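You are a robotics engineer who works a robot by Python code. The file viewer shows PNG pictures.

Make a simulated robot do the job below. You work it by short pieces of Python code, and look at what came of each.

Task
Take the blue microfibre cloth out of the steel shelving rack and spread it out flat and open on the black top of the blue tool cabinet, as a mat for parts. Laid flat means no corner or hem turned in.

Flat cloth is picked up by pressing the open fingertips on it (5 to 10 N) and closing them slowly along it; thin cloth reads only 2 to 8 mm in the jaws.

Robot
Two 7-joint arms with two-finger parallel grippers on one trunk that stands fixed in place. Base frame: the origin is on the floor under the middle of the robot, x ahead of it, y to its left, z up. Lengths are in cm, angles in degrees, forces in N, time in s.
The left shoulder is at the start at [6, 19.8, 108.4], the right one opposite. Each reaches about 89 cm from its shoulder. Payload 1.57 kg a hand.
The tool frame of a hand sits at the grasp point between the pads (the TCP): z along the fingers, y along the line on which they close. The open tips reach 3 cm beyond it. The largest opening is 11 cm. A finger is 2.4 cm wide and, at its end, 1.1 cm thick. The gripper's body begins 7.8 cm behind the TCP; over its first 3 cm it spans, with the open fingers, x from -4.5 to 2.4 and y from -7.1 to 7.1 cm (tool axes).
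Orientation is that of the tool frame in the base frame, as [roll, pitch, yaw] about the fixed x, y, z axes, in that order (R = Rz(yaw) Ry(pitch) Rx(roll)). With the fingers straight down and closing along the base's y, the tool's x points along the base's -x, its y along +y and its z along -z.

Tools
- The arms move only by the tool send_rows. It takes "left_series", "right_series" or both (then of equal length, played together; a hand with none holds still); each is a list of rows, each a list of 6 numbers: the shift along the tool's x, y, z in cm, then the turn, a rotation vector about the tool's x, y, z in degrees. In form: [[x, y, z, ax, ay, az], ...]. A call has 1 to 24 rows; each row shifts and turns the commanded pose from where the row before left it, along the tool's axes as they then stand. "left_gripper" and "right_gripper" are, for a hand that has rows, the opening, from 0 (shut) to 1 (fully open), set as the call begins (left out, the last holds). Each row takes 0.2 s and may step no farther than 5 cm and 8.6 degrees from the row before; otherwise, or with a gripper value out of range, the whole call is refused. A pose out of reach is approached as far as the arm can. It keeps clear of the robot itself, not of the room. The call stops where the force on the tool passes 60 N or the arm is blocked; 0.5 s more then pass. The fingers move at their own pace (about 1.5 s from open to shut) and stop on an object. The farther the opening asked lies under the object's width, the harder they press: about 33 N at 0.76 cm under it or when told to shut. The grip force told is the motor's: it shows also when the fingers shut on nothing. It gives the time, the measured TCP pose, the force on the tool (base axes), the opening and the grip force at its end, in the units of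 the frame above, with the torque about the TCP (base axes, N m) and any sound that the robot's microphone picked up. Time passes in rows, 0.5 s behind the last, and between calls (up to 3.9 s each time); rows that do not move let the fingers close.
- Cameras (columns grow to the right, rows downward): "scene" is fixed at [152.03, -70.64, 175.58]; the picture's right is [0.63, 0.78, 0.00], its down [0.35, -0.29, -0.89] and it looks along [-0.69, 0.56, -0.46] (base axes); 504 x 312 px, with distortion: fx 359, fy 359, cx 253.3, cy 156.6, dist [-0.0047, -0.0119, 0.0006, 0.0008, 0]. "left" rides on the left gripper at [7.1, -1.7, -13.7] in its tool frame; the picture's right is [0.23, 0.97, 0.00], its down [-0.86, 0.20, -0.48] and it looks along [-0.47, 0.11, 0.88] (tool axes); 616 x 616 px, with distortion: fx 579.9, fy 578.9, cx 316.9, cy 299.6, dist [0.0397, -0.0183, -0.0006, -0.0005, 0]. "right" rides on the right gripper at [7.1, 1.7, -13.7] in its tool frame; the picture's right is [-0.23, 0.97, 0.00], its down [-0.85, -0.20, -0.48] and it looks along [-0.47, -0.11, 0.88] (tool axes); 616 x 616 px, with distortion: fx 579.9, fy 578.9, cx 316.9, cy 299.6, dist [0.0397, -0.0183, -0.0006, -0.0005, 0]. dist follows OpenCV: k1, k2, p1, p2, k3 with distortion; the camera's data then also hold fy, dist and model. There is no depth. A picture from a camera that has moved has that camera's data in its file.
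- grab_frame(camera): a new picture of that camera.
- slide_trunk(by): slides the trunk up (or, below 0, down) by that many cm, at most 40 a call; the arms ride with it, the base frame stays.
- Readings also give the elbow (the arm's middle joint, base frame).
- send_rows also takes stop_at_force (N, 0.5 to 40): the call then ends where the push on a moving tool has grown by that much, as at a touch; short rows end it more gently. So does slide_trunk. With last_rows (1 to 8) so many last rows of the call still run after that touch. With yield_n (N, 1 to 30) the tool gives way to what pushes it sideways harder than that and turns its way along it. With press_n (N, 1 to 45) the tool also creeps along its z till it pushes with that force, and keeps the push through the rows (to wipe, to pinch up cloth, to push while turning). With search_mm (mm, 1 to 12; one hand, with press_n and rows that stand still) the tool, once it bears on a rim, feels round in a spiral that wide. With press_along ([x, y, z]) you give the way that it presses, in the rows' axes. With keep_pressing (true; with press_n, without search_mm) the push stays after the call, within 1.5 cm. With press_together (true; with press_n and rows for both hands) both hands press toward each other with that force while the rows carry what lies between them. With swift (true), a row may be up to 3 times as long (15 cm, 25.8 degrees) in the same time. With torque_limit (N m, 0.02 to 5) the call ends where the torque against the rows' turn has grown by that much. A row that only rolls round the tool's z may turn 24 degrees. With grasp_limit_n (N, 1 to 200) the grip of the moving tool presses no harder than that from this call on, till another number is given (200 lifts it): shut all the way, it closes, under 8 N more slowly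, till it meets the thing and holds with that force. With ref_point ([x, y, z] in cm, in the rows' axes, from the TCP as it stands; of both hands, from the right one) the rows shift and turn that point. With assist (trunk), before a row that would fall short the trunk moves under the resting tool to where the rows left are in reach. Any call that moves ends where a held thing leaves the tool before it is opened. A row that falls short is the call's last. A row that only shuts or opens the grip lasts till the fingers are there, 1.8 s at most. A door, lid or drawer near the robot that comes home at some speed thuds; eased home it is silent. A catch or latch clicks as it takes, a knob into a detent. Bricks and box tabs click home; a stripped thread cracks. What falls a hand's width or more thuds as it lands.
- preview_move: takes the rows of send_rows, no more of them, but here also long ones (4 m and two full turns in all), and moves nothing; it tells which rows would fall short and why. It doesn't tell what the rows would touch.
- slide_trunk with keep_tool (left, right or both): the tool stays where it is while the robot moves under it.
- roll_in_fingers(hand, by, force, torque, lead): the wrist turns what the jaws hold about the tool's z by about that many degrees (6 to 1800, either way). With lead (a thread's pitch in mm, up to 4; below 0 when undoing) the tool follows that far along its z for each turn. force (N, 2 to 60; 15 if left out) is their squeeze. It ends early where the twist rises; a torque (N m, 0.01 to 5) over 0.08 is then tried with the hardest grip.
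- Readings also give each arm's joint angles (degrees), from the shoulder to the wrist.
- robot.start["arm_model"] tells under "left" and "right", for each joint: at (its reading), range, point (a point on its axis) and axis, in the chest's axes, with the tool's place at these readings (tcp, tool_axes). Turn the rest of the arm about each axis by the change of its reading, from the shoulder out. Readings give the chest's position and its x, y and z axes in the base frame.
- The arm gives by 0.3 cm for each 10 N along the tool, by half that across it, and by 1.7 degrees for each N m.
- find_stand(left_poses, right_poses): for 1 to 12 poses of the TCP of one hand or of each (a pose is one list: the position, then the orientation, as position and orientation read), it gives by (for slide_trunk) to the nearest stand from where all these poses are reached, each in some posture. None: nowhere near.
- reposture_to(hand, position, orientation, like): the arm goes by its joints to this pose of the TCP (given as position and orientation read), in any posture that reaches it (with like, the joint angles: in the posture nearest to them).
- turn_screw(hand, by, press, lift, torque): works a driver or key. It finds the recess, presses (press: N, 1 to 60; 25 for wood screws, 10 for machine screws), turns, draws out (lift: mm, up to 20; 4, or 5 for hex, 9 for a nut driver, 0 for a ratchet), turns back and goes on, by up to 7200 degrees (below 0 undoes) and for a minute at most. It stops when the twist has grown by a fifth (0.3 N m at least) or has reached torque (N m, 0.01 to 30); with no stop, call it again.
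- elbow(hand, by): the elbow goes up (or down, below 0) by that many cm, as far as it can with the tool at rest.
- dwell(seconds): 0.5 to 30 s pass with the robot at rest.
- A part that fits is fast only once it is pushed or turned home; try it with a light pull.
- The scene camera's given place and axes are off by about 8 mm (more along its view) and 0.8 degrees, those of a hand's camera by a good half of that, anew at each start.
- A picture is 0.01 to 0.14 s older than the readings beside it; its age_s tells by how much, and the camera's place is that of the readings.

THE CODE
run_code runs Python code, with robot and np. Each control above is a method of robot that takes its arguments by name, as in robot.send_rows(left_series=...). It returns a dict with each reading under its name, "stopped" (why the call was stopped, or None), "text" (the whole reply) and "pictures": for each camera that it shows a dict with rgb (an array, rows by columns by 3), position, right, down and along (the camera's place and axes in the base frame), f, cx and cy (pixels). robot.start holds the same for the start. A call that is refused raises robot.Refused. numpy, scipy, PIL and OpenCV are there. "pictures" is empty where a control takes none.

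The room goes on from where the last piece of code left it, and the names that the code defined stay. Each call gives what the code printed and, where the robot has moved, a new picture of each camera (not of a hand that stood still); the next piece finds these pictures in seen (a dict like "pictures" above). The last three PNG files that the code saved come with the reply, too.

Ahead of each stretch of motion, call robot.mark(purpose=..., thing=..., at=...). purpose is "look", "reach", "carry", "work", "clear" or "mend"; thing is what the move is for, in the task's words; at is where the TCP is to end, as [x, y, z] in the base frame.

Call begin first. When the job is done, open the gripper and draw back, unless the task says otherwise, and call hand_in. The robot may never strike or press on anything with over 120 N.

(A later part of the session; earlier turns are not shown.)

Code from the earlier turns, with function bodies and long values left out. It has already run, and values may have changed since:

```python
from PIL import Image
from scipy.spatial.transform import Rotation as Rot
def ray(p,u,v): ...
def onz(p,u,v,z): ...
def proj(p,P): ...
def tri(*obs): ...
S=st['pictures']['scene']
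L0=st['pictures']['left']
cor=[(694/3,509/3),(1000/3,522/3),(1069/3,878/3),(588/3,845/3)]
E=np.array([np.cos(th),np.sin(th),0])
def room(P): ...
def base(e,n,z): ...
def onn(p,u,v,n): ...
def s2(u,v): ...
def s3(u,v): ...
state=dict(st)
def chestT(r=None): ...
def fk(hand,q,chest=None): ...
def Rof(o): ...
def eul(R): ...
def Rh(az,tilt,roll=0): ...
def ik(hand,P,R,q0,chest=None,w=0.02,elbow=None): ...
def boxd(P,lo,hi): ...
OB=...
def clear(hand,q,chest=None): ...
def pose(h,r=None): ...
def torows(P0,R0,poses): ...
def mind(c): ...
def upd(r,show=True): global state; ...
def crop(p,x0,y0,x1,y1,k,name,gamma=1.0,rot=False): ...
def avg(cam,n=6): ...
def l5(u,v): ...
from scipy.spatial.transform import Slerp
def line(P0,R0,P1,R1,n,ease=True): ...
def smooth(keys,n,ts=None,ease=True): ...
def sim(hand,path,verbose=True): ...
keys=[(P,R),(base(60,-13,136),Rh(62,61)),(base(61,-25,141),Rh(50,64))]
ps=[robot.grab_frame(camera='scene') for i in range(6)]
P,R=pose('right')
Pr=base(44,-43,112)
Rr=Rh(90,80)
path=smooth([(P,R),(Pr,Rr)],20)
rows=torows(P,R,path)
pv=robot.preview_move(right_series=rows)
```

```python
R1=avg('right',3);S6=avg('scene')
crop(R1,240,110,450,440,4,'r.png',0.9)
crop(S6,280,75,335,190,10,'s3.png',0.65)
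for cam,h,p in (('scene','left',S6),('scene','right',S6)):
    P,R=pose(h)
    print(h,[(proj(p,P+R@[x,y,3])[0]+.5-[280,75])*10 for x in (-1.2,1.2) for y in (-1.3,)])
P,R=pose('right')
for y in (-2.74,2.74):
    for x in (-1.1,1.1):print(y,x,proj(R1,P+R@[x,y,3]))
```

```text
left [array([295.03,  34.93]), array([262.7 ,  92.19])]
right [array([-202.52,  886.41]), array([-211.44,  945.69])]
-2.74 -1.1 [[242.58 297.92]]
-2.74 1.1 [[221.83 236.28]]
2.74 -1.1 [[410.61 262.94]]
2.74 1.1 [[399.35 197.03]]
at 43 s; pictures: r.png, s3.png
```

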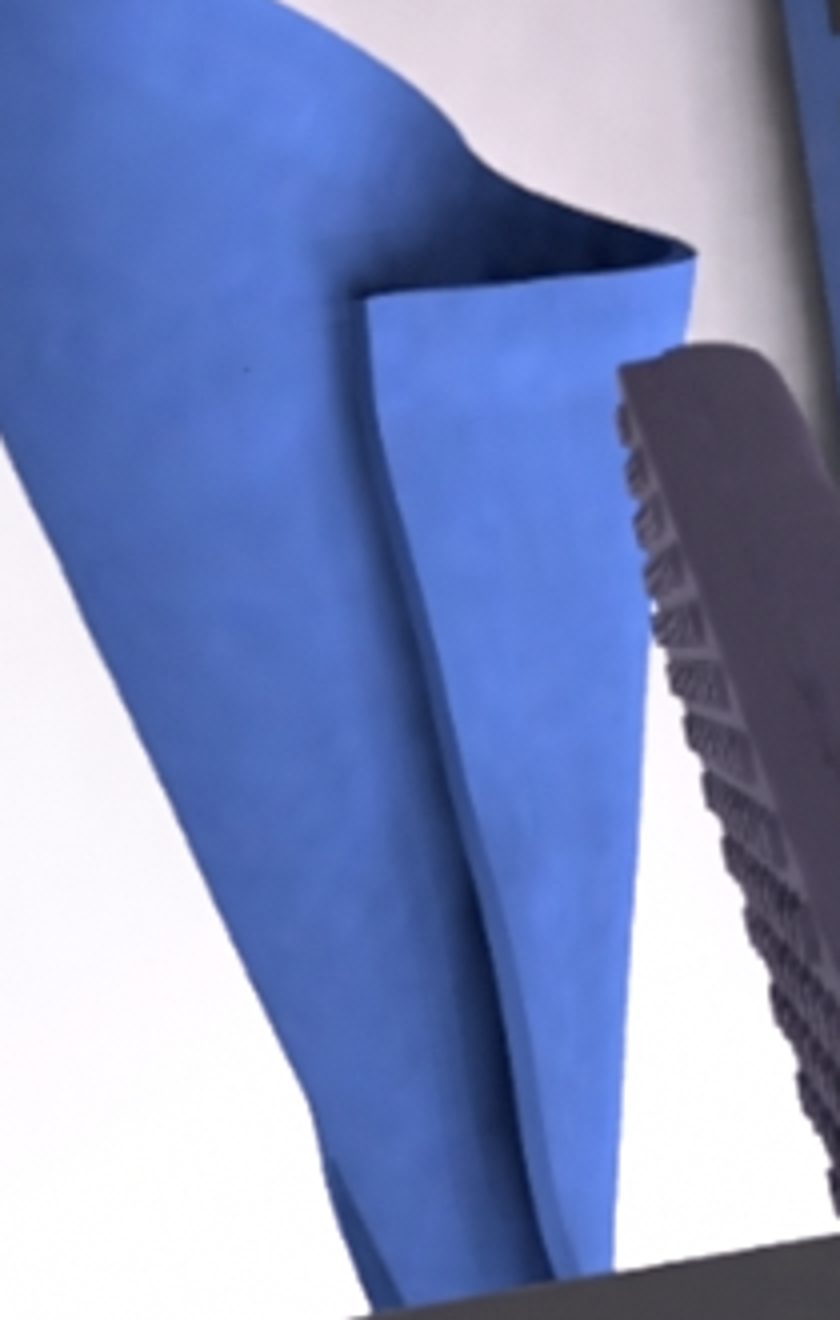

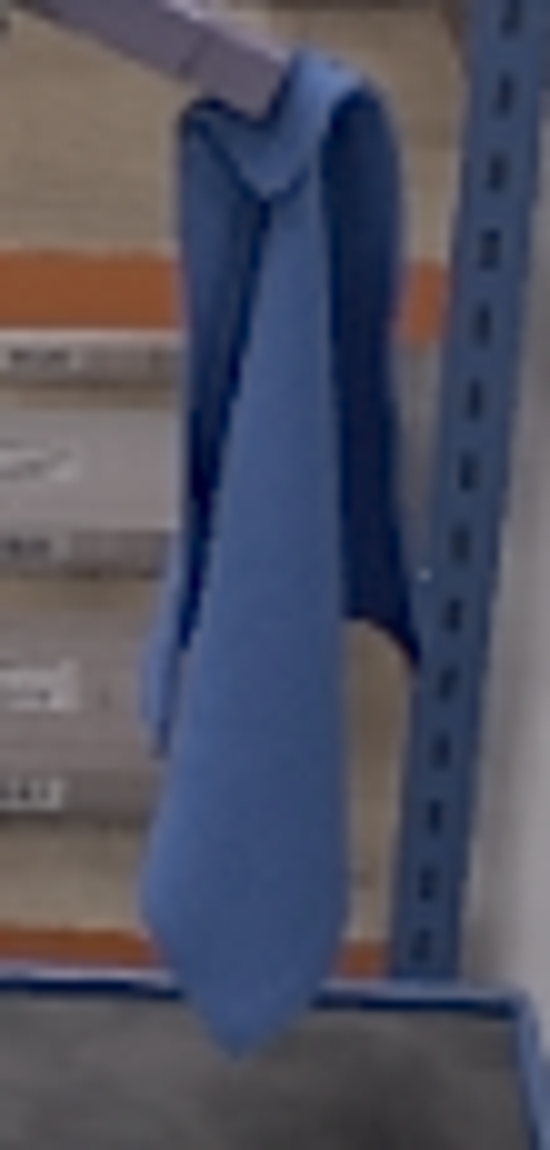

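```python
def sc(u,v):return 280+u/10-.5,75+v/10-.5-2.6
def rc(u,v):return 240+u/4-.5+5,110+v/4-.5-4
X,e=tri((R1,*rc(367,296)),(S6,*sc(162,760)));print('NL',room(X),e);NL=X
X,e=tri((R1,181+5,24-4),(S6,*sc(240,1058)));print('tip',room(X),e)
def one(p,u,v,e):
    o,d=ray(p,u,v); return o+d*(e-o@E)/(d@E)
for e_ in (56,57,58,59,60):
    print(e_,'fold',room(one(R1,*rc(696,255),e_)),'edge',room(one(R1,*rc(440,700),e_)),room(one(R1,*rc(560,1270),e_)),'lobe',room(one(R1,168+5,72-4,e_)),room(one(R1,*rc(465,150),e_)))
for n in (-32,-28,-24,-20):
    print(n,[room(onn(S6,*sc(*uv),n)) for uv in ((140,680),(180,500),(180,120),(140,890),(180,680),(350,890),(420,665))])
print(room(R1['position']))
```

```text
NL [ 60.89 -26.18 112.18] [0.00647847031474701, 0.00647847031473057]
tip [ 64.53 -31.62 101.38] [0.14701021459567076, 0.1470102145956647]
56 fold [ 56.   -23.81 112.46] edge [ 56.   -30.83 117.11] [ 56.   -30.93 126.47] lobe [ 56.   -38.29 104.68] [ 56.   -28.22 109.94]
57 fold [ 57.   -22.62 112.67] edge [ 57.   -29.94 117.52] [ 57.   -30.04 127.27] lobe [ 57.   -37.72 104.56] [ 57.   -27.22 110.04]
58 fold [ 58.   -21.44 112.89] edge [ 58.   -29.05 117.92] [ 58.   -29.16 128.08] lobe [ 58.   -37.15 104.44] [ 58.   -26.22 110.14]
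59 fold [ 59.   -20.25 113.1 ] edge [ 59.   -28.16 118.33] [ 59.   -28.27 128.88] lobe [ 59.   -36.58 104.32] [ 59.   -25.22 110.25]
60 fold [ 60.   -19.07 113.31] edge [ 60.   -27.28 118.74] [ 60.   -27.39 129.69] lobe [ 60.   -36.01 104.2 ] [ 60.   -24.22 110.35]
-32 [array([ 59.61, -32.  , 118.34]), array([ 60.72, -32.  , 125.77]), array([ 59.92, -32.  , 140.24]), array([ 60.07, -32.  , 109.24]), array([ 61.14, -32.  , 118.4 ]), array([ 68.26, -32.  , 109.62]), array([ 70.15, -32.  , 119.38])]
-28 [array([ 59.76, -28.  , 116.52]), array([ 60.9, -28. , 124.2]), array([ 60.07, -28.  , 139.12]), array([ 60.23, -28.  , 107.14]), array([ 61.33, -28.  , 116.59]), array([ 68.68, -28.  , 107.53]), array([ 70.63, -28.  , 117.6 ])]
-24 [array([ 59.9 , -24.  , 114.71]), array([ 61.08, -24.  , 122.62]), array([ 60.22, -24.  , 138.  ]), array([ 60.39, -24.  , 105.04]), array([ 61.52, -24.  , 114.77]), array([ 69.1 , -24.  , 105.44]), array([ 71.1 , -24.  , 115.82])]
-20 [array([ 60.04, -20.  , 112.9 ]), array([ 61.26, -20.  , 121.04]), array([ 60.38, -20.  , 136.88]), array([ 60.55, -20.  , 102.94]), array([ 61.71, -20.  , 112.96]), array([ 69.52, -20.  , 103.35]), array([ 71.58, -20.  , 114.04])]
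[ 32.4  -51.77 107.48]
at 43 s; pictures: none, as the robot has not moved
```

```python
PL,RL=pose('left');PR,RR=pose('right')
piv=PL+RL@[0.5,0,3]
Rz=Rot.from_euler('z',-18,degrees=True).as_matrix()
RL1=Rz@RL;PL1=piv+Rz@(PL-piv)
Pr=base(52.4,-31.8,114.2);Rr=Rh(95,90)
n=12
pl=smooth([(PL,RL),(PL1,RL1)],n);pr=smooth([(PR,RR),(Pr,Rr)],n)
sim('left',pl);sim('right',pr)
rl=torows(PL,RL,pl);rr=torows(PR,RR,pr)
pv=robot.preview_move(left_series=rl,right_series=rr);print(pv['text'])
if 'every row' in pv['text']:
    robot.mark(purpose='reach',thing='second corner of the blue microfibre cloth',at=[float(x) for x in Pr])
    r=upd(robot.send_rows(left_series=rl,right_series=rr))
```

```text
2 [ 61. -25. 141.] [ -74.   63. -115.   76.   18.   54.   29.] 0.0 [ 16.   2. 137.] upper ('postL', 9.6)
5 [ 61. -24. 141.] [ -79.   60. -114.   80.   18.   48.   23.] 0.0 [ 14.   2. 138.] upper ('postL', 9.6)
8 [ 61. -24. 141.] [ -83.   56. -114.   84.   19.   44.   18.] 0.0 [ 12.   4. 140.] upper ('postL', 9.6)
11 [ 61. -24. 141.] [ -85.   53. -114.   86.   19.   41.   14.] 0.0 [ 11.   5. 140.] upper ('postL', 9.6)
2 [ 46. -41. 113.] [   8.   49.   13.   75.   57.   70. -117.] 0.0 [ 32. -28. 129.] cam ('cab', 9.4)
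5 [ 48. -37. 113.] [   5.   52.   16.   75.   59.   68. -118.] 0.0 [ 32. -27. 128.] cam ('cab', 9.3)
8 [ 51. -34. 114.] [   3.   55.   18.   73.   61.   66. -119.] 0.0 [ 33. -25. 128.] cam ('cab', 9.2)
11 [ 52. -32. 114.] [   1.   58.   19.   71.   62.   65. -120.] 0.0 [ 34. -24. 127.] cam ('cab', 9.1)
every row is in reach
t: 46.2
left_position: [59.86, 27.12, 140.99]
left_orientation: [-180.0, 64.0, -147.7]
left_ft_force: [-0.1, 0.1, -0.1]
left_wrist_torque: [0.02, 0.04, 0.09]
left_opening: 0.41
left_finger_force: 32.9
left_joint angles: [-85.0, 53.3, -114.6, 86.4, 20.2, 41.5, 12.8]
left_elbow: [11.43, 4.7, 140.25]
right_position: [59.29, 15.6, 114.21]
right_orientation: [179.6, 89.6, -85.3]
right_ft_force: [0.5, -0.8, 1.0]
right_wrist_torque: [0.01, 0.03, -0.01]
right_opening: 5.48
right_finger_force: 0.1
right_joint angles: [0.2, 57.5, 18.7, 71.6, 62.5, 65.3, -119.6]
right_elbow: [33.86, -23.4, 127.3]
left joints allow a turn about the tool's z of: [230.0, -180.0]
right joints allow a turn about the tool's z of: [290.0, -110.0]
trunk travel left (down, up): [-58.7, 0.3]
chest position: [0.19, 0.04, 113.82]
chest axes: [[1.0, 0.0, -0.002], [0.0, 1.0, 0.0001], [0.002, -0.0001, 1.0]]
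at 46 s; pictures: scene, right, left
```

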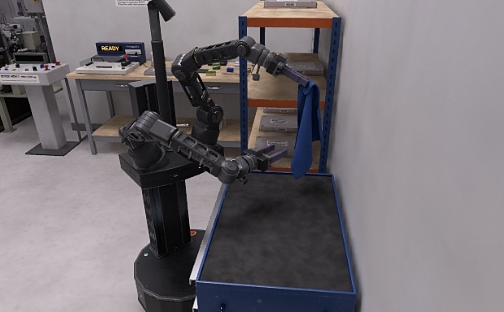

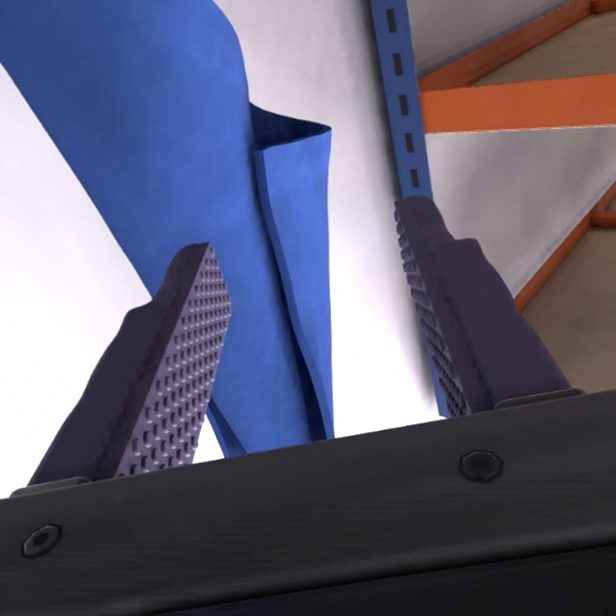

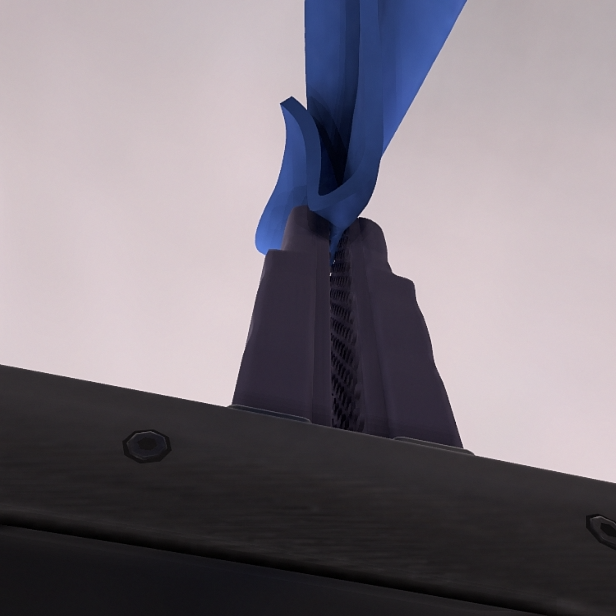

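```python
ps=[robot.grab_frame(camera='right')['pictures']['right'] for i in range(4)]
Image.fromarray(np.hstack([p['rgb'][60:300,200:360] for p in ps])).resize((160*4*2,480),Image.BICUBIC).save('rr.png')
R2=ps[-1];S7=avg('scene',4)
crop(R2,180,60,420,330,4,'r.png',0.9)
crop(S7,260,75,335,190,10,'s3.png',0.65)
```

```text
at 46 s; pictures: rr.png, r.png, s3.png
```

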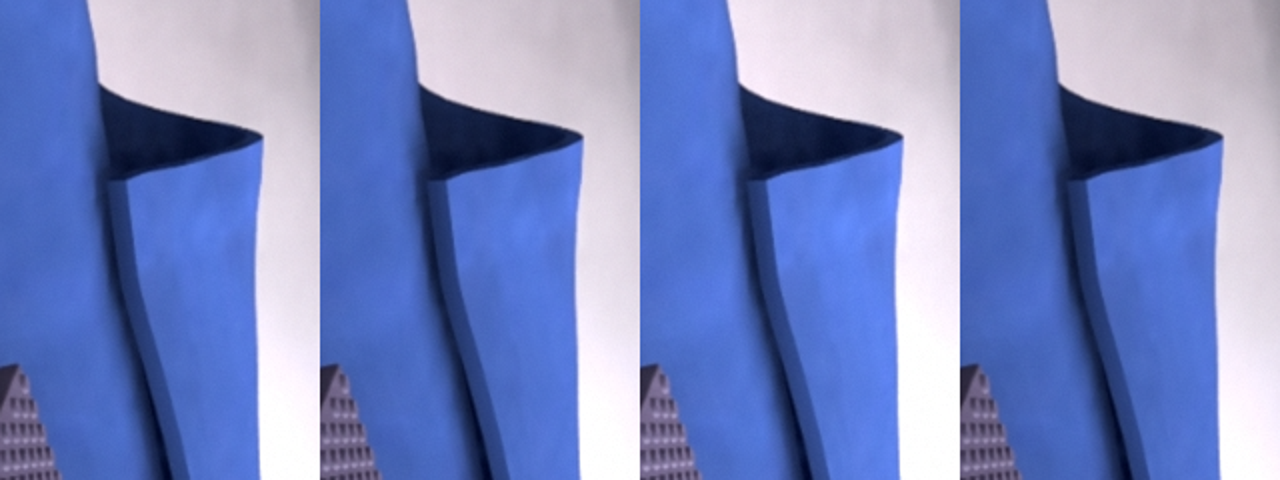

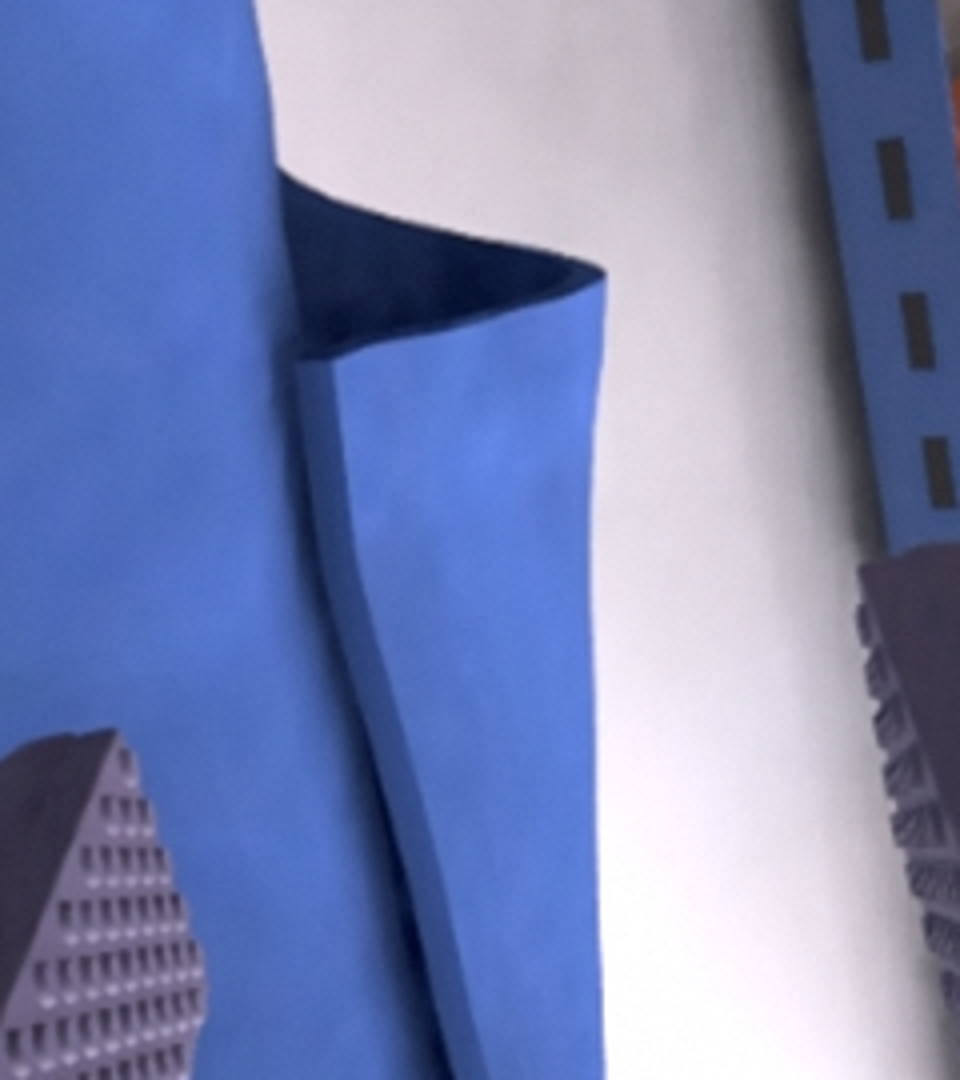

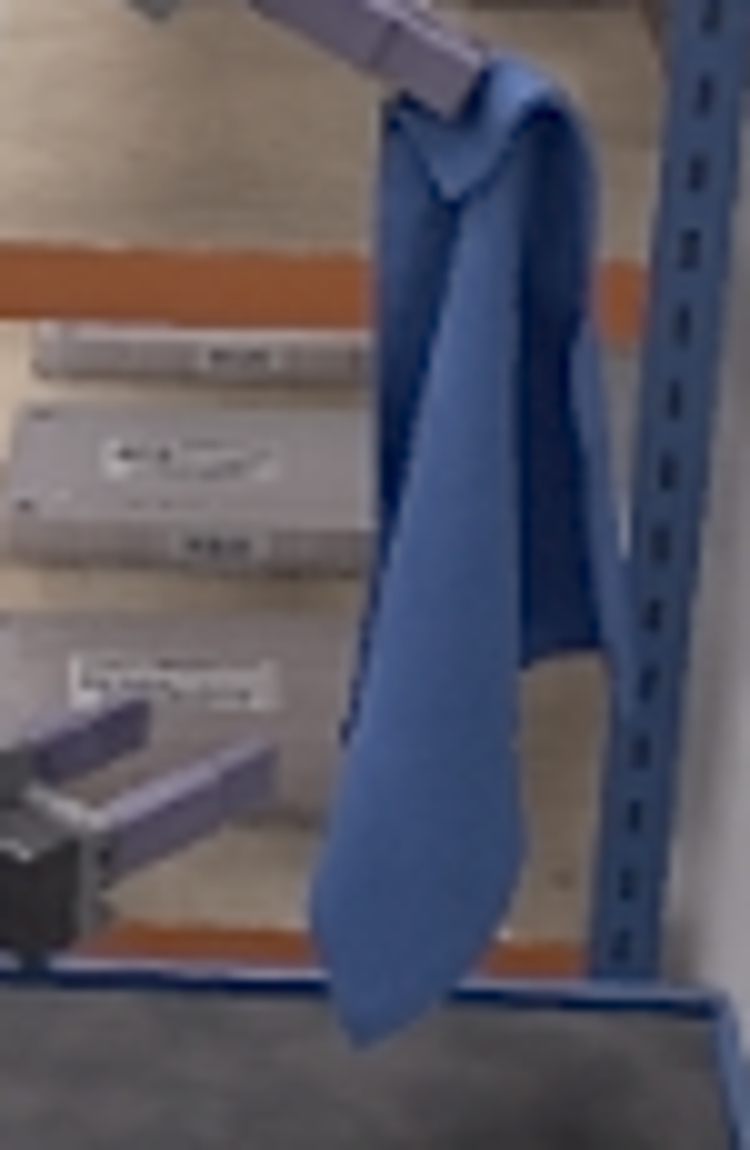

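```python
def sc2(u,v):return 260+u/10-.5,75+v/10-.5-2.6
def rc2(u,v):return 180+u/4-.5+7,60+v/4-.5-5
PR,RR=pose('right')
def tool(X):return RR.T@(X-PR)
X,e=tri((R2,*rc2(315,360)),(S7,*sc2(345,745)));print('NL',room(X),e,tool(X));NL=X
for y in (-3.3,3.3):print([(proj(S7,PR+RR@[x,y,3])[0]+.5-[260,75-2.6])*10 for x in (-1.2,1.2)])
def attz(p,u,v,z):
    o,d=ray(p,u,v);o=tool(o);d=RR.T@d;return o+d*(z-o[2])/d[2]
for z in (6,8,10,12,14,17):
    print(z,'corner',attz(R2,*rc2(315,360),z),'edge',attz(R2,*rc2(335,560),z),attz(R2,*rc2(400,790),z),'lobe',attz(R2,*rc2(278,170),z),attz(R2,*rc2(255,0),z),attz(R2,235+7,25-5,z),'fold',attz(R2,*rc2(605,272),z))
for n in (-33,-30,-27):print(n,[tool(onn(S7,*sc2(*uv),n)) for uv in ((310,910),(335,800),(360,690))])
```

```text
NL [ 60.31 -25.09 112.13] [0.18497023332775941, 0.18497023332773946] [ 2.01 -1.61 10.16]
[array([266.79, 742.21]), array([263.95, 797.61])]
[array([142.24, 691.37]), array([140.42, 745.53])]
6 corner [ 3.05 -1.14  6.  ] edge [ 1.35 -1.44  6.  ] [-0.9  -1.44  6.  ] lobe [ 4.57 -1.02  6.  ] [ 5.82 -0.85  6.  ] [ 6.79 -0.82  6.  ] fold [3.2  1.37 6.  ]
8 corner [ 2.62 -1.42  8.  ] edge [ 0.74 -1.75  8.  ] [-1.74 -1.75  8.  ] lobe [ 4.29 -1.29  8.  ] [ 5.67 -1.1   8.  ] [ 6.74 -1.07  8.  ] fold [2.78 1.34 8.  ]
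10 corner [ 2.19 -1.71 10.  ] edge [ 0.13 -2.06 10.  ] [-2.58 -2.07 10.  ] lobe [ 4.02 -1.56 10.  ] [ 5.52 -1.35 10.  ] [ 6.69 -1.31 10.  ] fold [ 2.36  1.32 10.  ]
12 corner [ 1.75 -1.99 12.  ] edge [-0.48 -2.38 12.  ] [-3.41 -2.38 12.  ] lobe [ 3.74 -1.83 12.  ] [ 5.37 -1.6  12.  ] [ 6.64 -1.56 12.  ] fold [ 1.95  1.29 12.  ]
14 corner [ 1.32 -2.27 14.  ] edge [-1.08 -2.69 14.  ] [-4.25 -2.69 14.  ] lobe [ 3.46 -2.1  14.  ] [ 5.22 -1.85 14.  ] [ 6.59 -1.81 14.  ] fold [ 1.53  1.27 14.  ]
17 corner [ 0.67 -2.69 17.  ] edge [-2.   -3.15 17.  ] [-5.51 -3.16 17.  ] lobe [ 3.05 -2.5  17.  ] [ 4.99 -2.23 17.  ] [ 6.51 -2.18 17.  ] fold [ 0.9   1.23 17.  ]
-33 [array([ 5.36, -5.71,  3.28]), array([ 0.49, -6.27,  3.73]), array([-4.22, -6.81,  4.16])]
-30 [array([ 6.94, -3.82,  5.62]), array([ 1.96, -4.39,  6.08]), array([-2.87, -4.94,  6.52])]
-27 [array([ 8.53, -1.93,  7.96]), array([ 3.42, -2.52,  8.43]), array([-1.52, -3.08,  8.89])]
at 46 s; pictures: none, as the robot has not moved
```

```python
PR,RR=pose('right')
robot.mark(purpose='reach',thing='second corner of the blue microfibre cloth',at=[float(x) for x in PR+RR@[0.2,-1.2,9.5]])
pr=smooth([(PR,RR),(PR+RR@[0.1,0.7,3.5],RR),(PR+RR@[0.2,0.5,5.2],RR),(PR+RR@[0.2,-1.8,5.5],RR)],10)
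r=upd(robot.send_rows(right_series=torows(PR,RR,pr),right_gripper=0.62),False)
print(r['right_position'],r['right_opening'],r['right_ft_force'])
```

```text
[60.39, 21.15, 113.88] 6.76 [0.9, 0.7, 0.0]
at 49 s; pictures: scene, right
```

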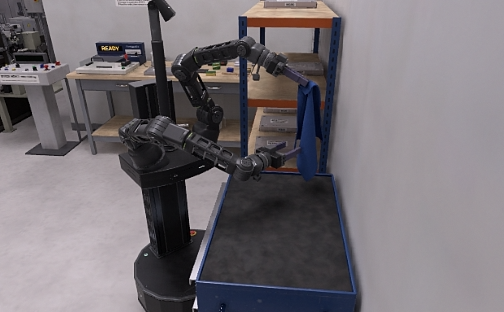

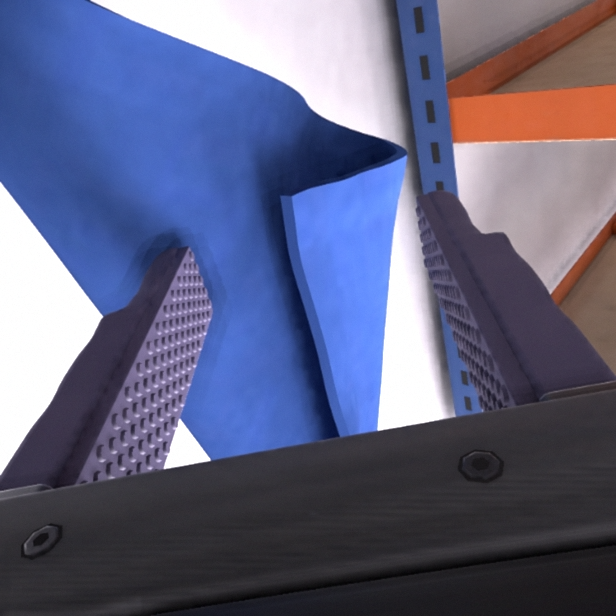

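```python
R3=robot.grab_frame(camera='right')['pictures']['right'];S8=avg('scene',4)
crop(R3,160,90,460,360,4,'r.png',0.9)
crop(S8,270,115,330,185,16,'s3.png',0.65)
PR,RR=pose('right')
for z in (3,4,5,6,7):
    X=attz(R3,285+7,195-5,z);print(z,X,room(PR+RR@X),np.linalg.norm(PR+RR@X-piv),(proj(S8,PR+RR@X)[0]+.5-[270,115-2.6])*16)
```

```text
3 [ 2.01 -0.52  3.  ] [ 59.57 -26.73 111.86] 27.807422636836 [366.69 594.46]
4 [ 1.7  -0.63  4.  ] [ 60.31 -26.04 112.17] 27.372620492368853 [396.32 573.1 ]
5 [ 1.4  -0.75  5.  ] [ 61.05 -25.36 112.47] 26.97186223151435 [425.78 551.86]
6 [ 1.09 -0.86  6.  ] [ 61.79 -24.68 112.77] 26.606686237734216 [455.07 530.74]
7 [ 0.78 -0.98  7.  ] [ 62.53 -23.99 113.07] 26.278575942611237 [484.2  509.73]
at 53 s; pictures: r.png, s3.png
```

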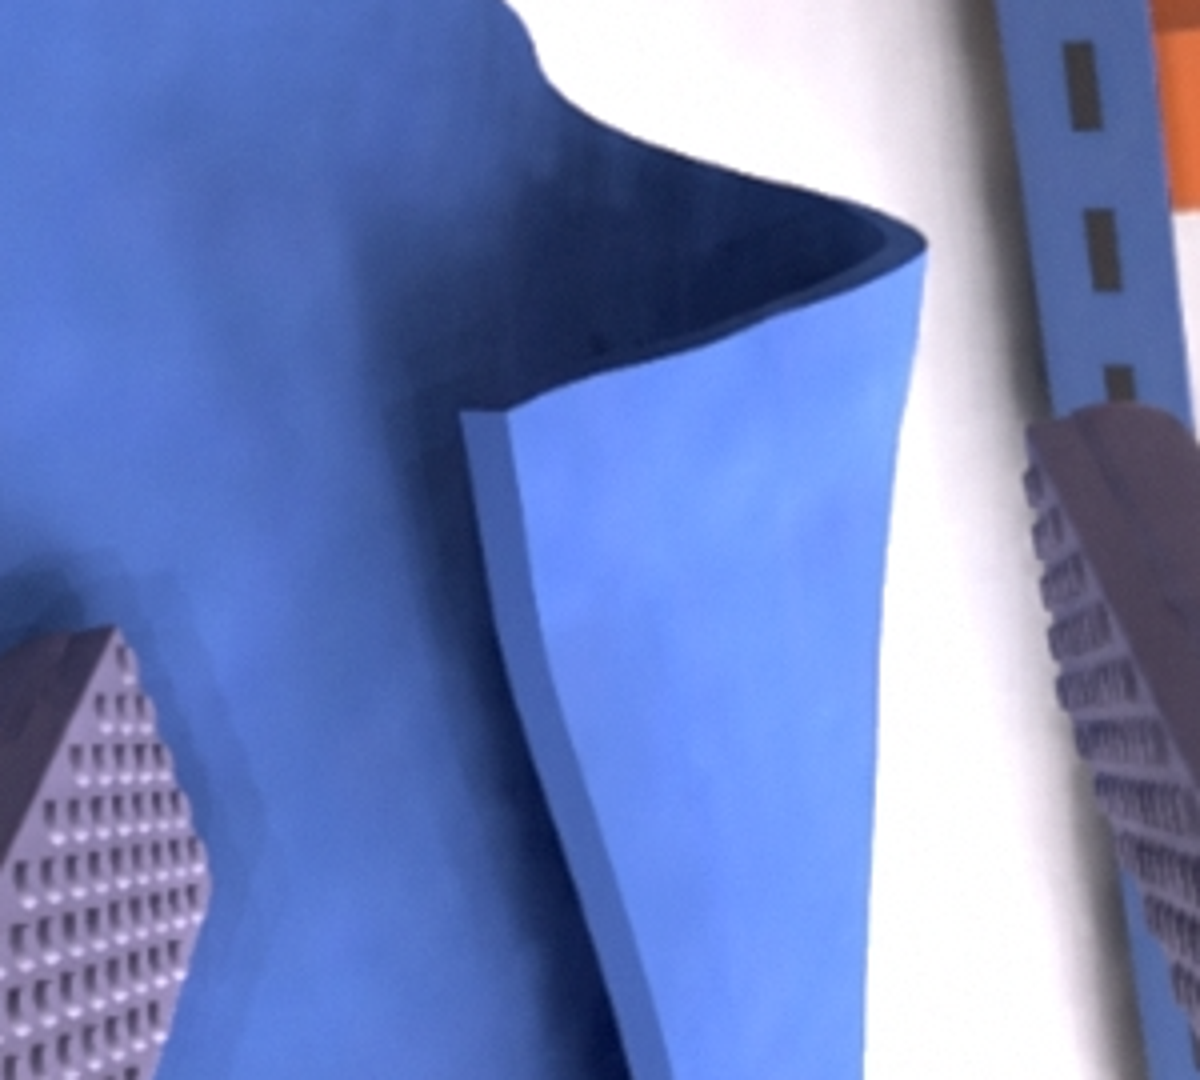

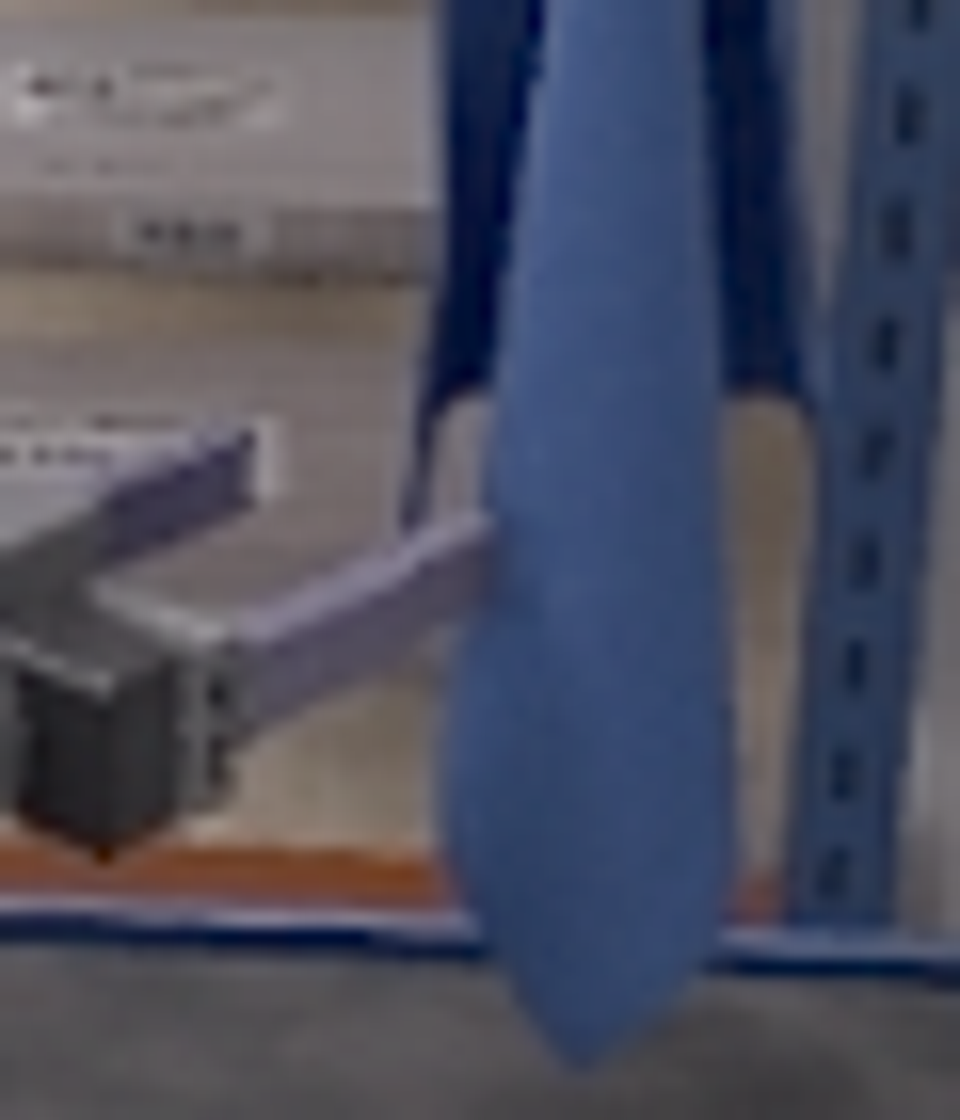

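```python
PR,RR=pose('right')
Pt=PR+RR@[-0.3,1.0,4.7]
robot.mark(purpose='reach',thing='second corner of the blue microfibre cloth',at=[float(x) for x in Pt])
pr=smooth([(PR,RR),(Pt,RR)],6)
r=upd(robot.send_rows(right_series=torows(PR,RR,pr)),False)
print(r['right_position'],r['right_opening'],r['right_ft_force'])
S9=avg('scene',3);crop(S9,270,115,330,185,14,'s3.png',0.65)
```

```text
[59.13, 25.85, 114.03] 6.76 [0.4, 0.0, 0.7]
at 56 s; pictures: scene, right, s3.png
```

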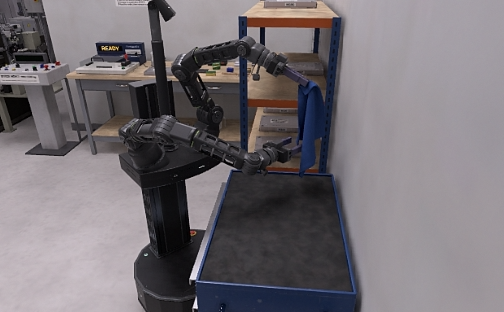

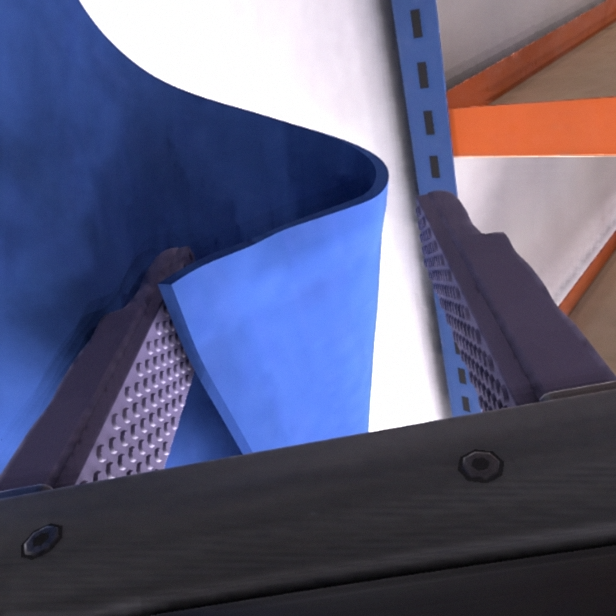

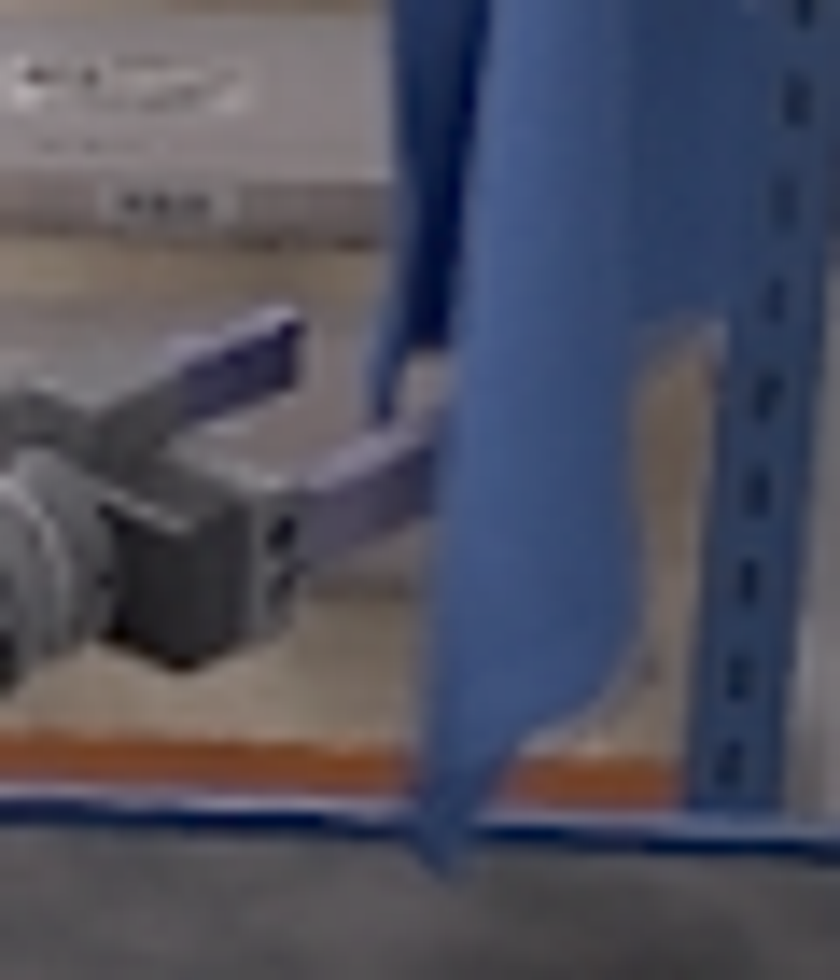

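```python
PR,RR=pose('right')
Pt=PR+RR@[0,-0.6,0.5]
robot.mark(purpose='work',thing='second corner of the blue microfibre cloth',at=[float(x) for x in Pt])
rows=torows(PR,RR,smooth([(PR,RR),(Pt,RR)],4))+[[0]*6]*3
r=upd(robot.send_rows(right_series=rows,right_gripper=0))
```

```text
t: 58.4
left_position: [59.86, 27.16, 140.98]
left_orientation: [-180.0, 64.0, -147.7]
left_ft_force: [0.4, 0.1, -1.5]
left_mean force: [0.14, -0.04, -0.37]
left_wrist_torque: [0.01, 0.02, 0.06]
left_opening: 0.41
left_finger_force: 32.6
left_joint angles: [-85.0, 53.3, -114.6, 86.4, 20.2, 41.5, 12.8]
left_elbow: [11.43, 4.7, 140.25]
right_position: [59.69, 26.26, 114.14]
right_orientation: [151.4, 89.8, -113.3]
right_ft_force: [-0.4, 0.0, -0.4]
right_mean force: [0.32, 0.05, 0.09]
right_wrist_torque: [-0.01, -0.03, -0.05]
right_opening: 0.34
right_finger_force: 33.2
right_joint angles: [-10.3, 68.5, 20.6, 57.5, 62.1, 58.4, -114.7]
right_elbow: [34.92, -16.64, 123.66]
right joints allow a turn about the tool's z of: [290.0, -60.0]
trunk travel left (down, up): [-58.7, 0.3]
chest position: [0.28, 0.09, 113.88]
chest axes: [[1.0, 0.0, -0.002], [0.0, 1.0, -0.0002], [0.002, 0.0002, 1.0]]
at 59 s; pictures: scene, right
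```

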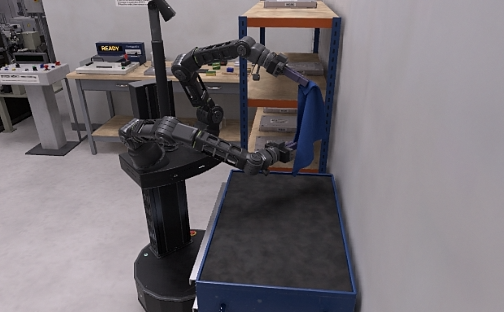

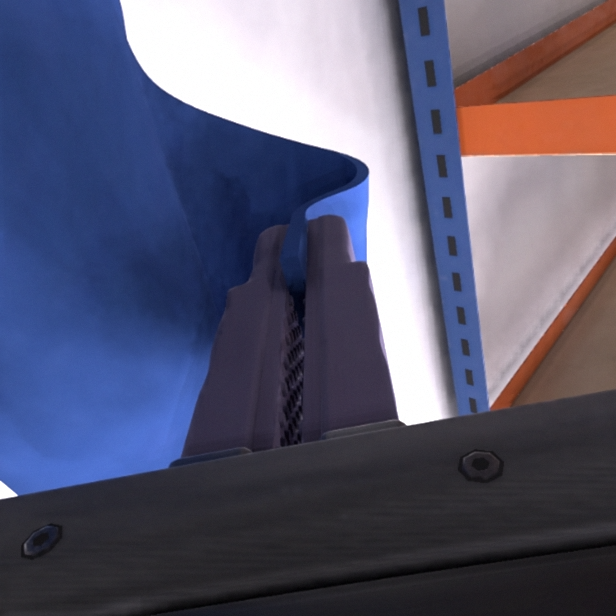

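```python
for z in (94,95,96,97):
    c=room([onz(S,u-.5,v-.5-2.6,z) for u,v in cor])
    print(z,c[:,:2].ravel(),'L0 outer rim',room(onz(L0,497-11,0-5,z))[:2],room(onz(L0,616-11,250-5,z))[:2],'R1 wall rim',room(onz(R1,0+7,11-5,z))[:2],room(onz(R1,150+7,2-5,z))[:2])
def caps(hand,q):
    p,R,pts=fk(hand,q);s=1 if hand=='left' else -1
    return dict(upper=(pts[1],pts[3],5.5),fore=(pts[3],pts[5],5),wrist=(pts[5],p-12*R[:,2],4.8),body=(p+R@[-1,-4.5,-9.8],p+R@[-1,4.5,-9.8],3.9),cam=(p+R@[7.1,-1.7*s,-13.7],p+R@[5,0,-18],2.7),fing=(p+R@[0,0,2],p+R@[0,0,-7],2))
def selfd(ql,qr):
    best=(99,)
    for a,(a0,a1,ra) in caps('left',ql).items():
        A=np.linspace(a0,a1,14)
        for b,(b0,b1,rb) in caps('right',qr).items():
            d=np.linalg.norm(A[:,None]-np.linspace(b0,b1,14)[None],axis=2).min()-ra-rb
            if d<best[0]:best=(round(float(d),1),a,b)
    return best
oL=np.array([0.7,0,3.]);oR=np.array([0,0,2.])
def hold(h):
    P,R=pose(h);return P+R@(oL if h=='left' else oR),R
def tcp(h,path):return [(P-R@(oL if h=='left' else oR),R) for P,R in path]
def sim2(pl,pr,every=3,q0=None):
    ql,qr=q0 or (np.array(state['left_joint angles'],float),np.array(state['right_joint angles'],float))
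    for i,(a,b) in enumerate(zip(pl,pr)):
        ql,el=ik('left',*a,ql);qr,er=ik('right',*b,qr)
        if i%every==every-1 or i==len(pl)-1:
            d=np.linalg.norm(a[0]+a[1]@oL-b[0]-b[1]@oR)
            print(i,'d',round(d,1),ql.round(0),round(el,1),qr.round(0),round(er,1),selfd(ql,qr),mind(clear('left',ql)),mind(clear('right',qr)))
    return ql,qr
hL,RL=hold('left');hR,RR=hold('right');print(room(hL),room(hR),np.linalg.norm(hL-hR))
kl=[(hL,RL),(base(63.7,-24.5,137.5),Rh(38,57)),(base(64,-23.5,134),Rh(45,48)),(base(64,-22,129),Rh(50,38))]
kr=[(hR,RR),(base(50.5,-26,118),Rh(95,85,30)),(base(42.5,-25,124),Rh(95,76,62)),(base(40,-23,129),Rh(95,66,85))]
pl=tcp('left',smooth(kl,22,ts=[0,1,2,2.8]));pr=tcp('right',smooth(kr,22,ts=[0,1,2,2.8]))
qq=sim2(pl,pr)
print(robot.preview_move(left_series=torows(*pose('left'),pl),right_series=torows(*pose('right'),pr))['text'])
```

```text
94 [ 31.69 -11.28  79.18 -11.32  78.14 -81.35  31.   -81.24] L0 outer rim [ 50.75 -15.9 ] [ 64.65 -15.57] R1 wall rim [ 89.53 -32.86] [ 90.03 -18.34]
95 [ 31.98 -13.08  78.88 -13.12  77.86 -82.29  31.3  -82.18] L0 outer rim [ 50.6 -16.1] [ 64.01 -15.79] R1 wall rim [ 85.29 -34.26] [ 85.76 -20.82]
96 [ 32.27 -14.88  78.59 -14.92  77.58 -83.24  31.59 -83.13] L0 outer rim [ 50.44 -16.31] [ 63.36 -16.  ] R1 wall rim [ 81.05 -35.67] [ 81.48 -23.3 ]
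97 [ 32.55 -16.68  78.29 -16.72  77.29 -84.18  31.89 -84.07] L0 outer rim [ 50.29 -16.51] [ 62.71 -16.22] R1 wall rim [ 76.81 -37.07] [ 77.21 -25.78]
[ 63.48 -24.65 139.04] [ 61.7  -23.07 114.13] 25.01550219284777
2 d 24.4 [ -83.   54. -114.   84.   20.   45.   14.] 0.0 [  -7.   62.   20.   67.   63.   58. -110.] 0.0 (18.9, 'cam', 'body') 9.4 10.4
5 d 23.9 [ -80.   54. -113.   81.   20.   49.   16.] 0.0 [  -4.   52.   19.   78.   65.   59. -101.] 0.0 (17.0, 'cam', 'body') 9.4 12.9
8 d 23.6 [ -76.   55. -112.   77.   20.   54.   19.] 0.0 [ -3.  42.  17.  88.  65.  60. -87.] 0.0 (14.8, 'cam', 'body') 9.4 16.8
11 d 23.7 [ -72.   55. -110.   73.   20.   60.   21.] 0.0 [ -3.  31.  15.  96.  63.  62. -67.] 0.0 (12.4, 'cam', 'body') 9.4 21.6
14 d 23.7 [ -68.   55. -108.   69.   21.   66.   24.] 0.0 [ -6.  22.  12.  99.  59.  62. -44.] 0.0 (10.3, 'cam', 'body') 9.4 24.7
17 d 23.6 [ -65.   54. -106.   68.   22.   70.   25.] 0.0 [-10.  17.  11.  99.  53.  62. -23.] 0.0 (8.7, 'fore', 'body') 9.4 27.8
20 d 23.9 [ -63.   54. -105.   68.   22.   72.   26.] 0.0 [-13.  14.  10.  96.  48.  63.  -8.] 0.0 (6.4, 'fore', 'body') 9.3 30.2
21 d 24.0 [ -63.   54. -105.   68.   23.   73.   26.] 0.0 [-14.  14.  10.  95.  47.  64.  -5.] 0.0 (6.0, 'fore', 'body') 9.3 30.7
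every row is in reach
at 62 s; pictures: scene
```

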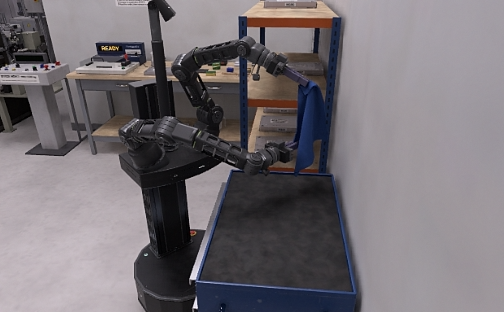

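```python
OB['cab']=([31.8,-84,0],[78.5,-16.3,96.7])
kl=[(hL,RL),(base(63.7,-24.5,138),Rh(38,57)),(base(64,-23.5,134.5),Rh(45,48)),(base(64,-22.5,129.5),Rh(50,38))]
kr=[(hR,RR),(base(50.5,-26,118.5),Rh(95,85,30)),(base(42.5,-25.5,124.5),Rh(95,76,62)),(base(40,-23.5,129.5),Rh(95,66,85))]
pl=tcp('left',smooth(kl,22,ts=[0,1,2,2.8]));pr=tcp('right',smooth(kr,22,ts=[0,1,2,2.8]))
qq=sim2(pl,pr,every=30)
def point_to(R0,z):
    z=np.array(z,float);z/=np.linalg.norm(z);a=np.cross(R0[:,2],z);s=np.linalg.norm(a)
    return Rot.from_rotvec(a/s*np.arctan2(s,R0[:,2]@z)).as_matrix()@R0
for zz in ([.5,.3,-.81],[.58,.25,-.77]):
  RLe=point_to(Rh(90,40),zz);print(RLe,room(RLe[:,1]))
  kl2=[kl[-1],(base(64,-25,123.5),Rh(52,36)),(base(64,-37,110),Slerp([0,1],Rot.from_matrix([Rh(52,36),RLe]))(.55).as_matrix()),(base(64,-49,97),RLe)]
  kr2=[kr[-1],(base(39.8,-26,125),Rh(95,62,88)),(base(39.6,-39,111),Rh(92,52,90)),(base(39.6,-52,98),Rh(88,44,90))]
  pl2=tcp('left',smooth(kl2,24));pr2=tcp('right',smooth(kr2,24))
  sim2(pl2,pr2,every=4,q0=qq)
```

```text
21 d 24.0 [ -61.   54. -104.   66.   23.   74.   27.] 0.0 [-14.  14.  10.  94.  47.  65.  -4.] 0.0 (6.0, 'fore', 'body') 9.3 29.5
[[-0.08 -0.86  0.5 ]
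 [-0.92  0.26  0.3 ]
 [-0.39 -0.44 -0.81]] [-0.41  0.8  -0.44]
3 d 24.2 [ -60.   57. -102.   69.   24.   71.   29.] 0.0 [-13.  16.   8.  95.  44.  65.  -4.] 0.0 (6.4, 'fore', 'body') 9.3 26.3
7 d 24.4 [-58.  63. -97.  70.  29.  68.  36.] 0.0 [-10.  21.   5.  93.  40.  65.  -6.] 0.0 (7.6, 'fore', 'body') 9.3 21.5
11 d 24.5 [-54.  69. -92.  69.  36.  62.  48.] 0.0 [ -7.  28.   2.  88.  36.  66. -10.] 0.0 (8.3, 'cam', 'body') 9.3 15.9
15 d 24.6 [-50.  76. -88.  64.  43.  57.  61.] 0.0 [ -3.  37.  -1.  81.  33.  66. -14.] 0.0 (8.3, 'cam', 'body') 9.2 10.2
19 d 24.6 [-44.  84. -86.  54.  46.  55.  72.] 0.0 [  0.  46.  -4.  71.  31.  67. -16.] 0.0 (8.2, 'cam', 'body') 9.0 5.5
23 d 24.6 [-39.  88. -86.  45.  47.  55.  81.] 0.0 [  2.  52.  -5.  63.  30.  68. -16.] 0.0 (8.1, 'cam', 'body') 5.4 2.6
[[-0.1  -0.81  0.58]
 [-0.92  0.3   0.25]
 [-0.38 -0.51 -0.77]] [-0.35  0.79 -0.51]
3 d 24.2 [ -60.   57. -102.   69.   24.   71.   29.] 0.0 [-13.  16.   8.  95.  44.  65.  -4.] 0.0 (6.4, 'fore', 'body') 9.3 26.3
7 d 24.4 [-58.  62. -97.  71.  29.  67.  36.] 0.0 [-10.  21.   5.  93.  40.  65.  -6.] 0.0 (7.8, 'fore', 'body') 9.3 21.5
11 d 24.5 [-56.  68. -92.  73.  37.  58.  46.] 0.0 [ -7.  28.   2.  88.  36.  66. -10.] 0.0 (8.5, 'cam', 'body') 9.3 15.9
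15 d 24.6 [-53.  74. -86.  71.  45.  50.  56.] 0.0 [ -3.  37.  -1.  81.  33.  66. -14.] 0.0 (8.5, 'cam', 'body') 9.3 10.2
19 d 24.6 [-48.  81. -83.  65.  49.  45.  65.] 0.0 [  0.  46.  -4.  71.  31.  67. -16.] 0.0 (8.4, 'cam', 'body') 8.5 5.5
23 d 24.6 [-45.  86. -82.  58.  51.  43.  72.] 0.0 [  2.  52.  -5.  63.  30.  68. -16.] 0.0 (8.3, 'cam', 'body') 4.5 2.6
at 62 s; pictures: none, as the robot has not moved
```

```python
rl=torows(*pose('left'),pl);rr=torows(*pose('right'),pr)
print(np.linalg.norm(np.array(rr)[:,3:],axis=1).max())
pv=robot.preview_move(left_series=rl,right_series=rr);print(pv['text'])
if 'every row' in pv['text']:
    robot.mark(purpose='carry',thing='blue microfibre cloth',at=[float(x) for x in pr[-1][0]])
    r=upd(robot.send_rows(left_series=rl,right_series=rr))
    Sa=robot.grab_frame(camera='scene')['pictures']['scene'];crop(Sa,200,50,350,220,6,'s3.png',0.65)
```

```text
5.58325538572032
every row is in reach
t: 66.5
left_position: [59.95, 29.23, 132.46]
left_orientation: [180.0, 38.0, -130.3]
left_ft_force: [-0.7, -0.6, -0.5]
left_wrist_torque: [-0.01, 0.02, -0.1]
left_opening: 0.41
left_finger_force: 32.8
left_joint angles: [-61.7, 53.2, -103.2, 65.4, 21.6, 73.8, 26.9]
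left_elbow: [20.55, 8.13, 138.72]
right_position: [44.74, 10.64, 130.23]
right_orientation: [114.0, 4.6, -173.3]
right_ft_force: [0.9, 0.3, 0.5]
right_wrist_torque: [0.03, -0.02, 0.06]
right_opening: 0.28
right_finger_force: 32.8
right_joint angles: [-14.5, 13.7, 9.6, 95.0, 47.1, 63.8, -4.2]
right_elbow: [16.34, -26.78, 142.34]
left joints allow a turn about the tool's z of: [220.0, -150.0]
right joints allow a turn about the tool's z of: [180.0, -170.0]
trunk travel left (down, up): [-58.7, 0.3]
chest position: [0.25, 0.06, 113.9]
chest axes: [[1.0, 0.0, -0.0018], [0.0, 1.0, 0.0001], [0.0018, -0.0001, 1.0]]
at 67 s; pictures: scene, right, left, s3.png
```

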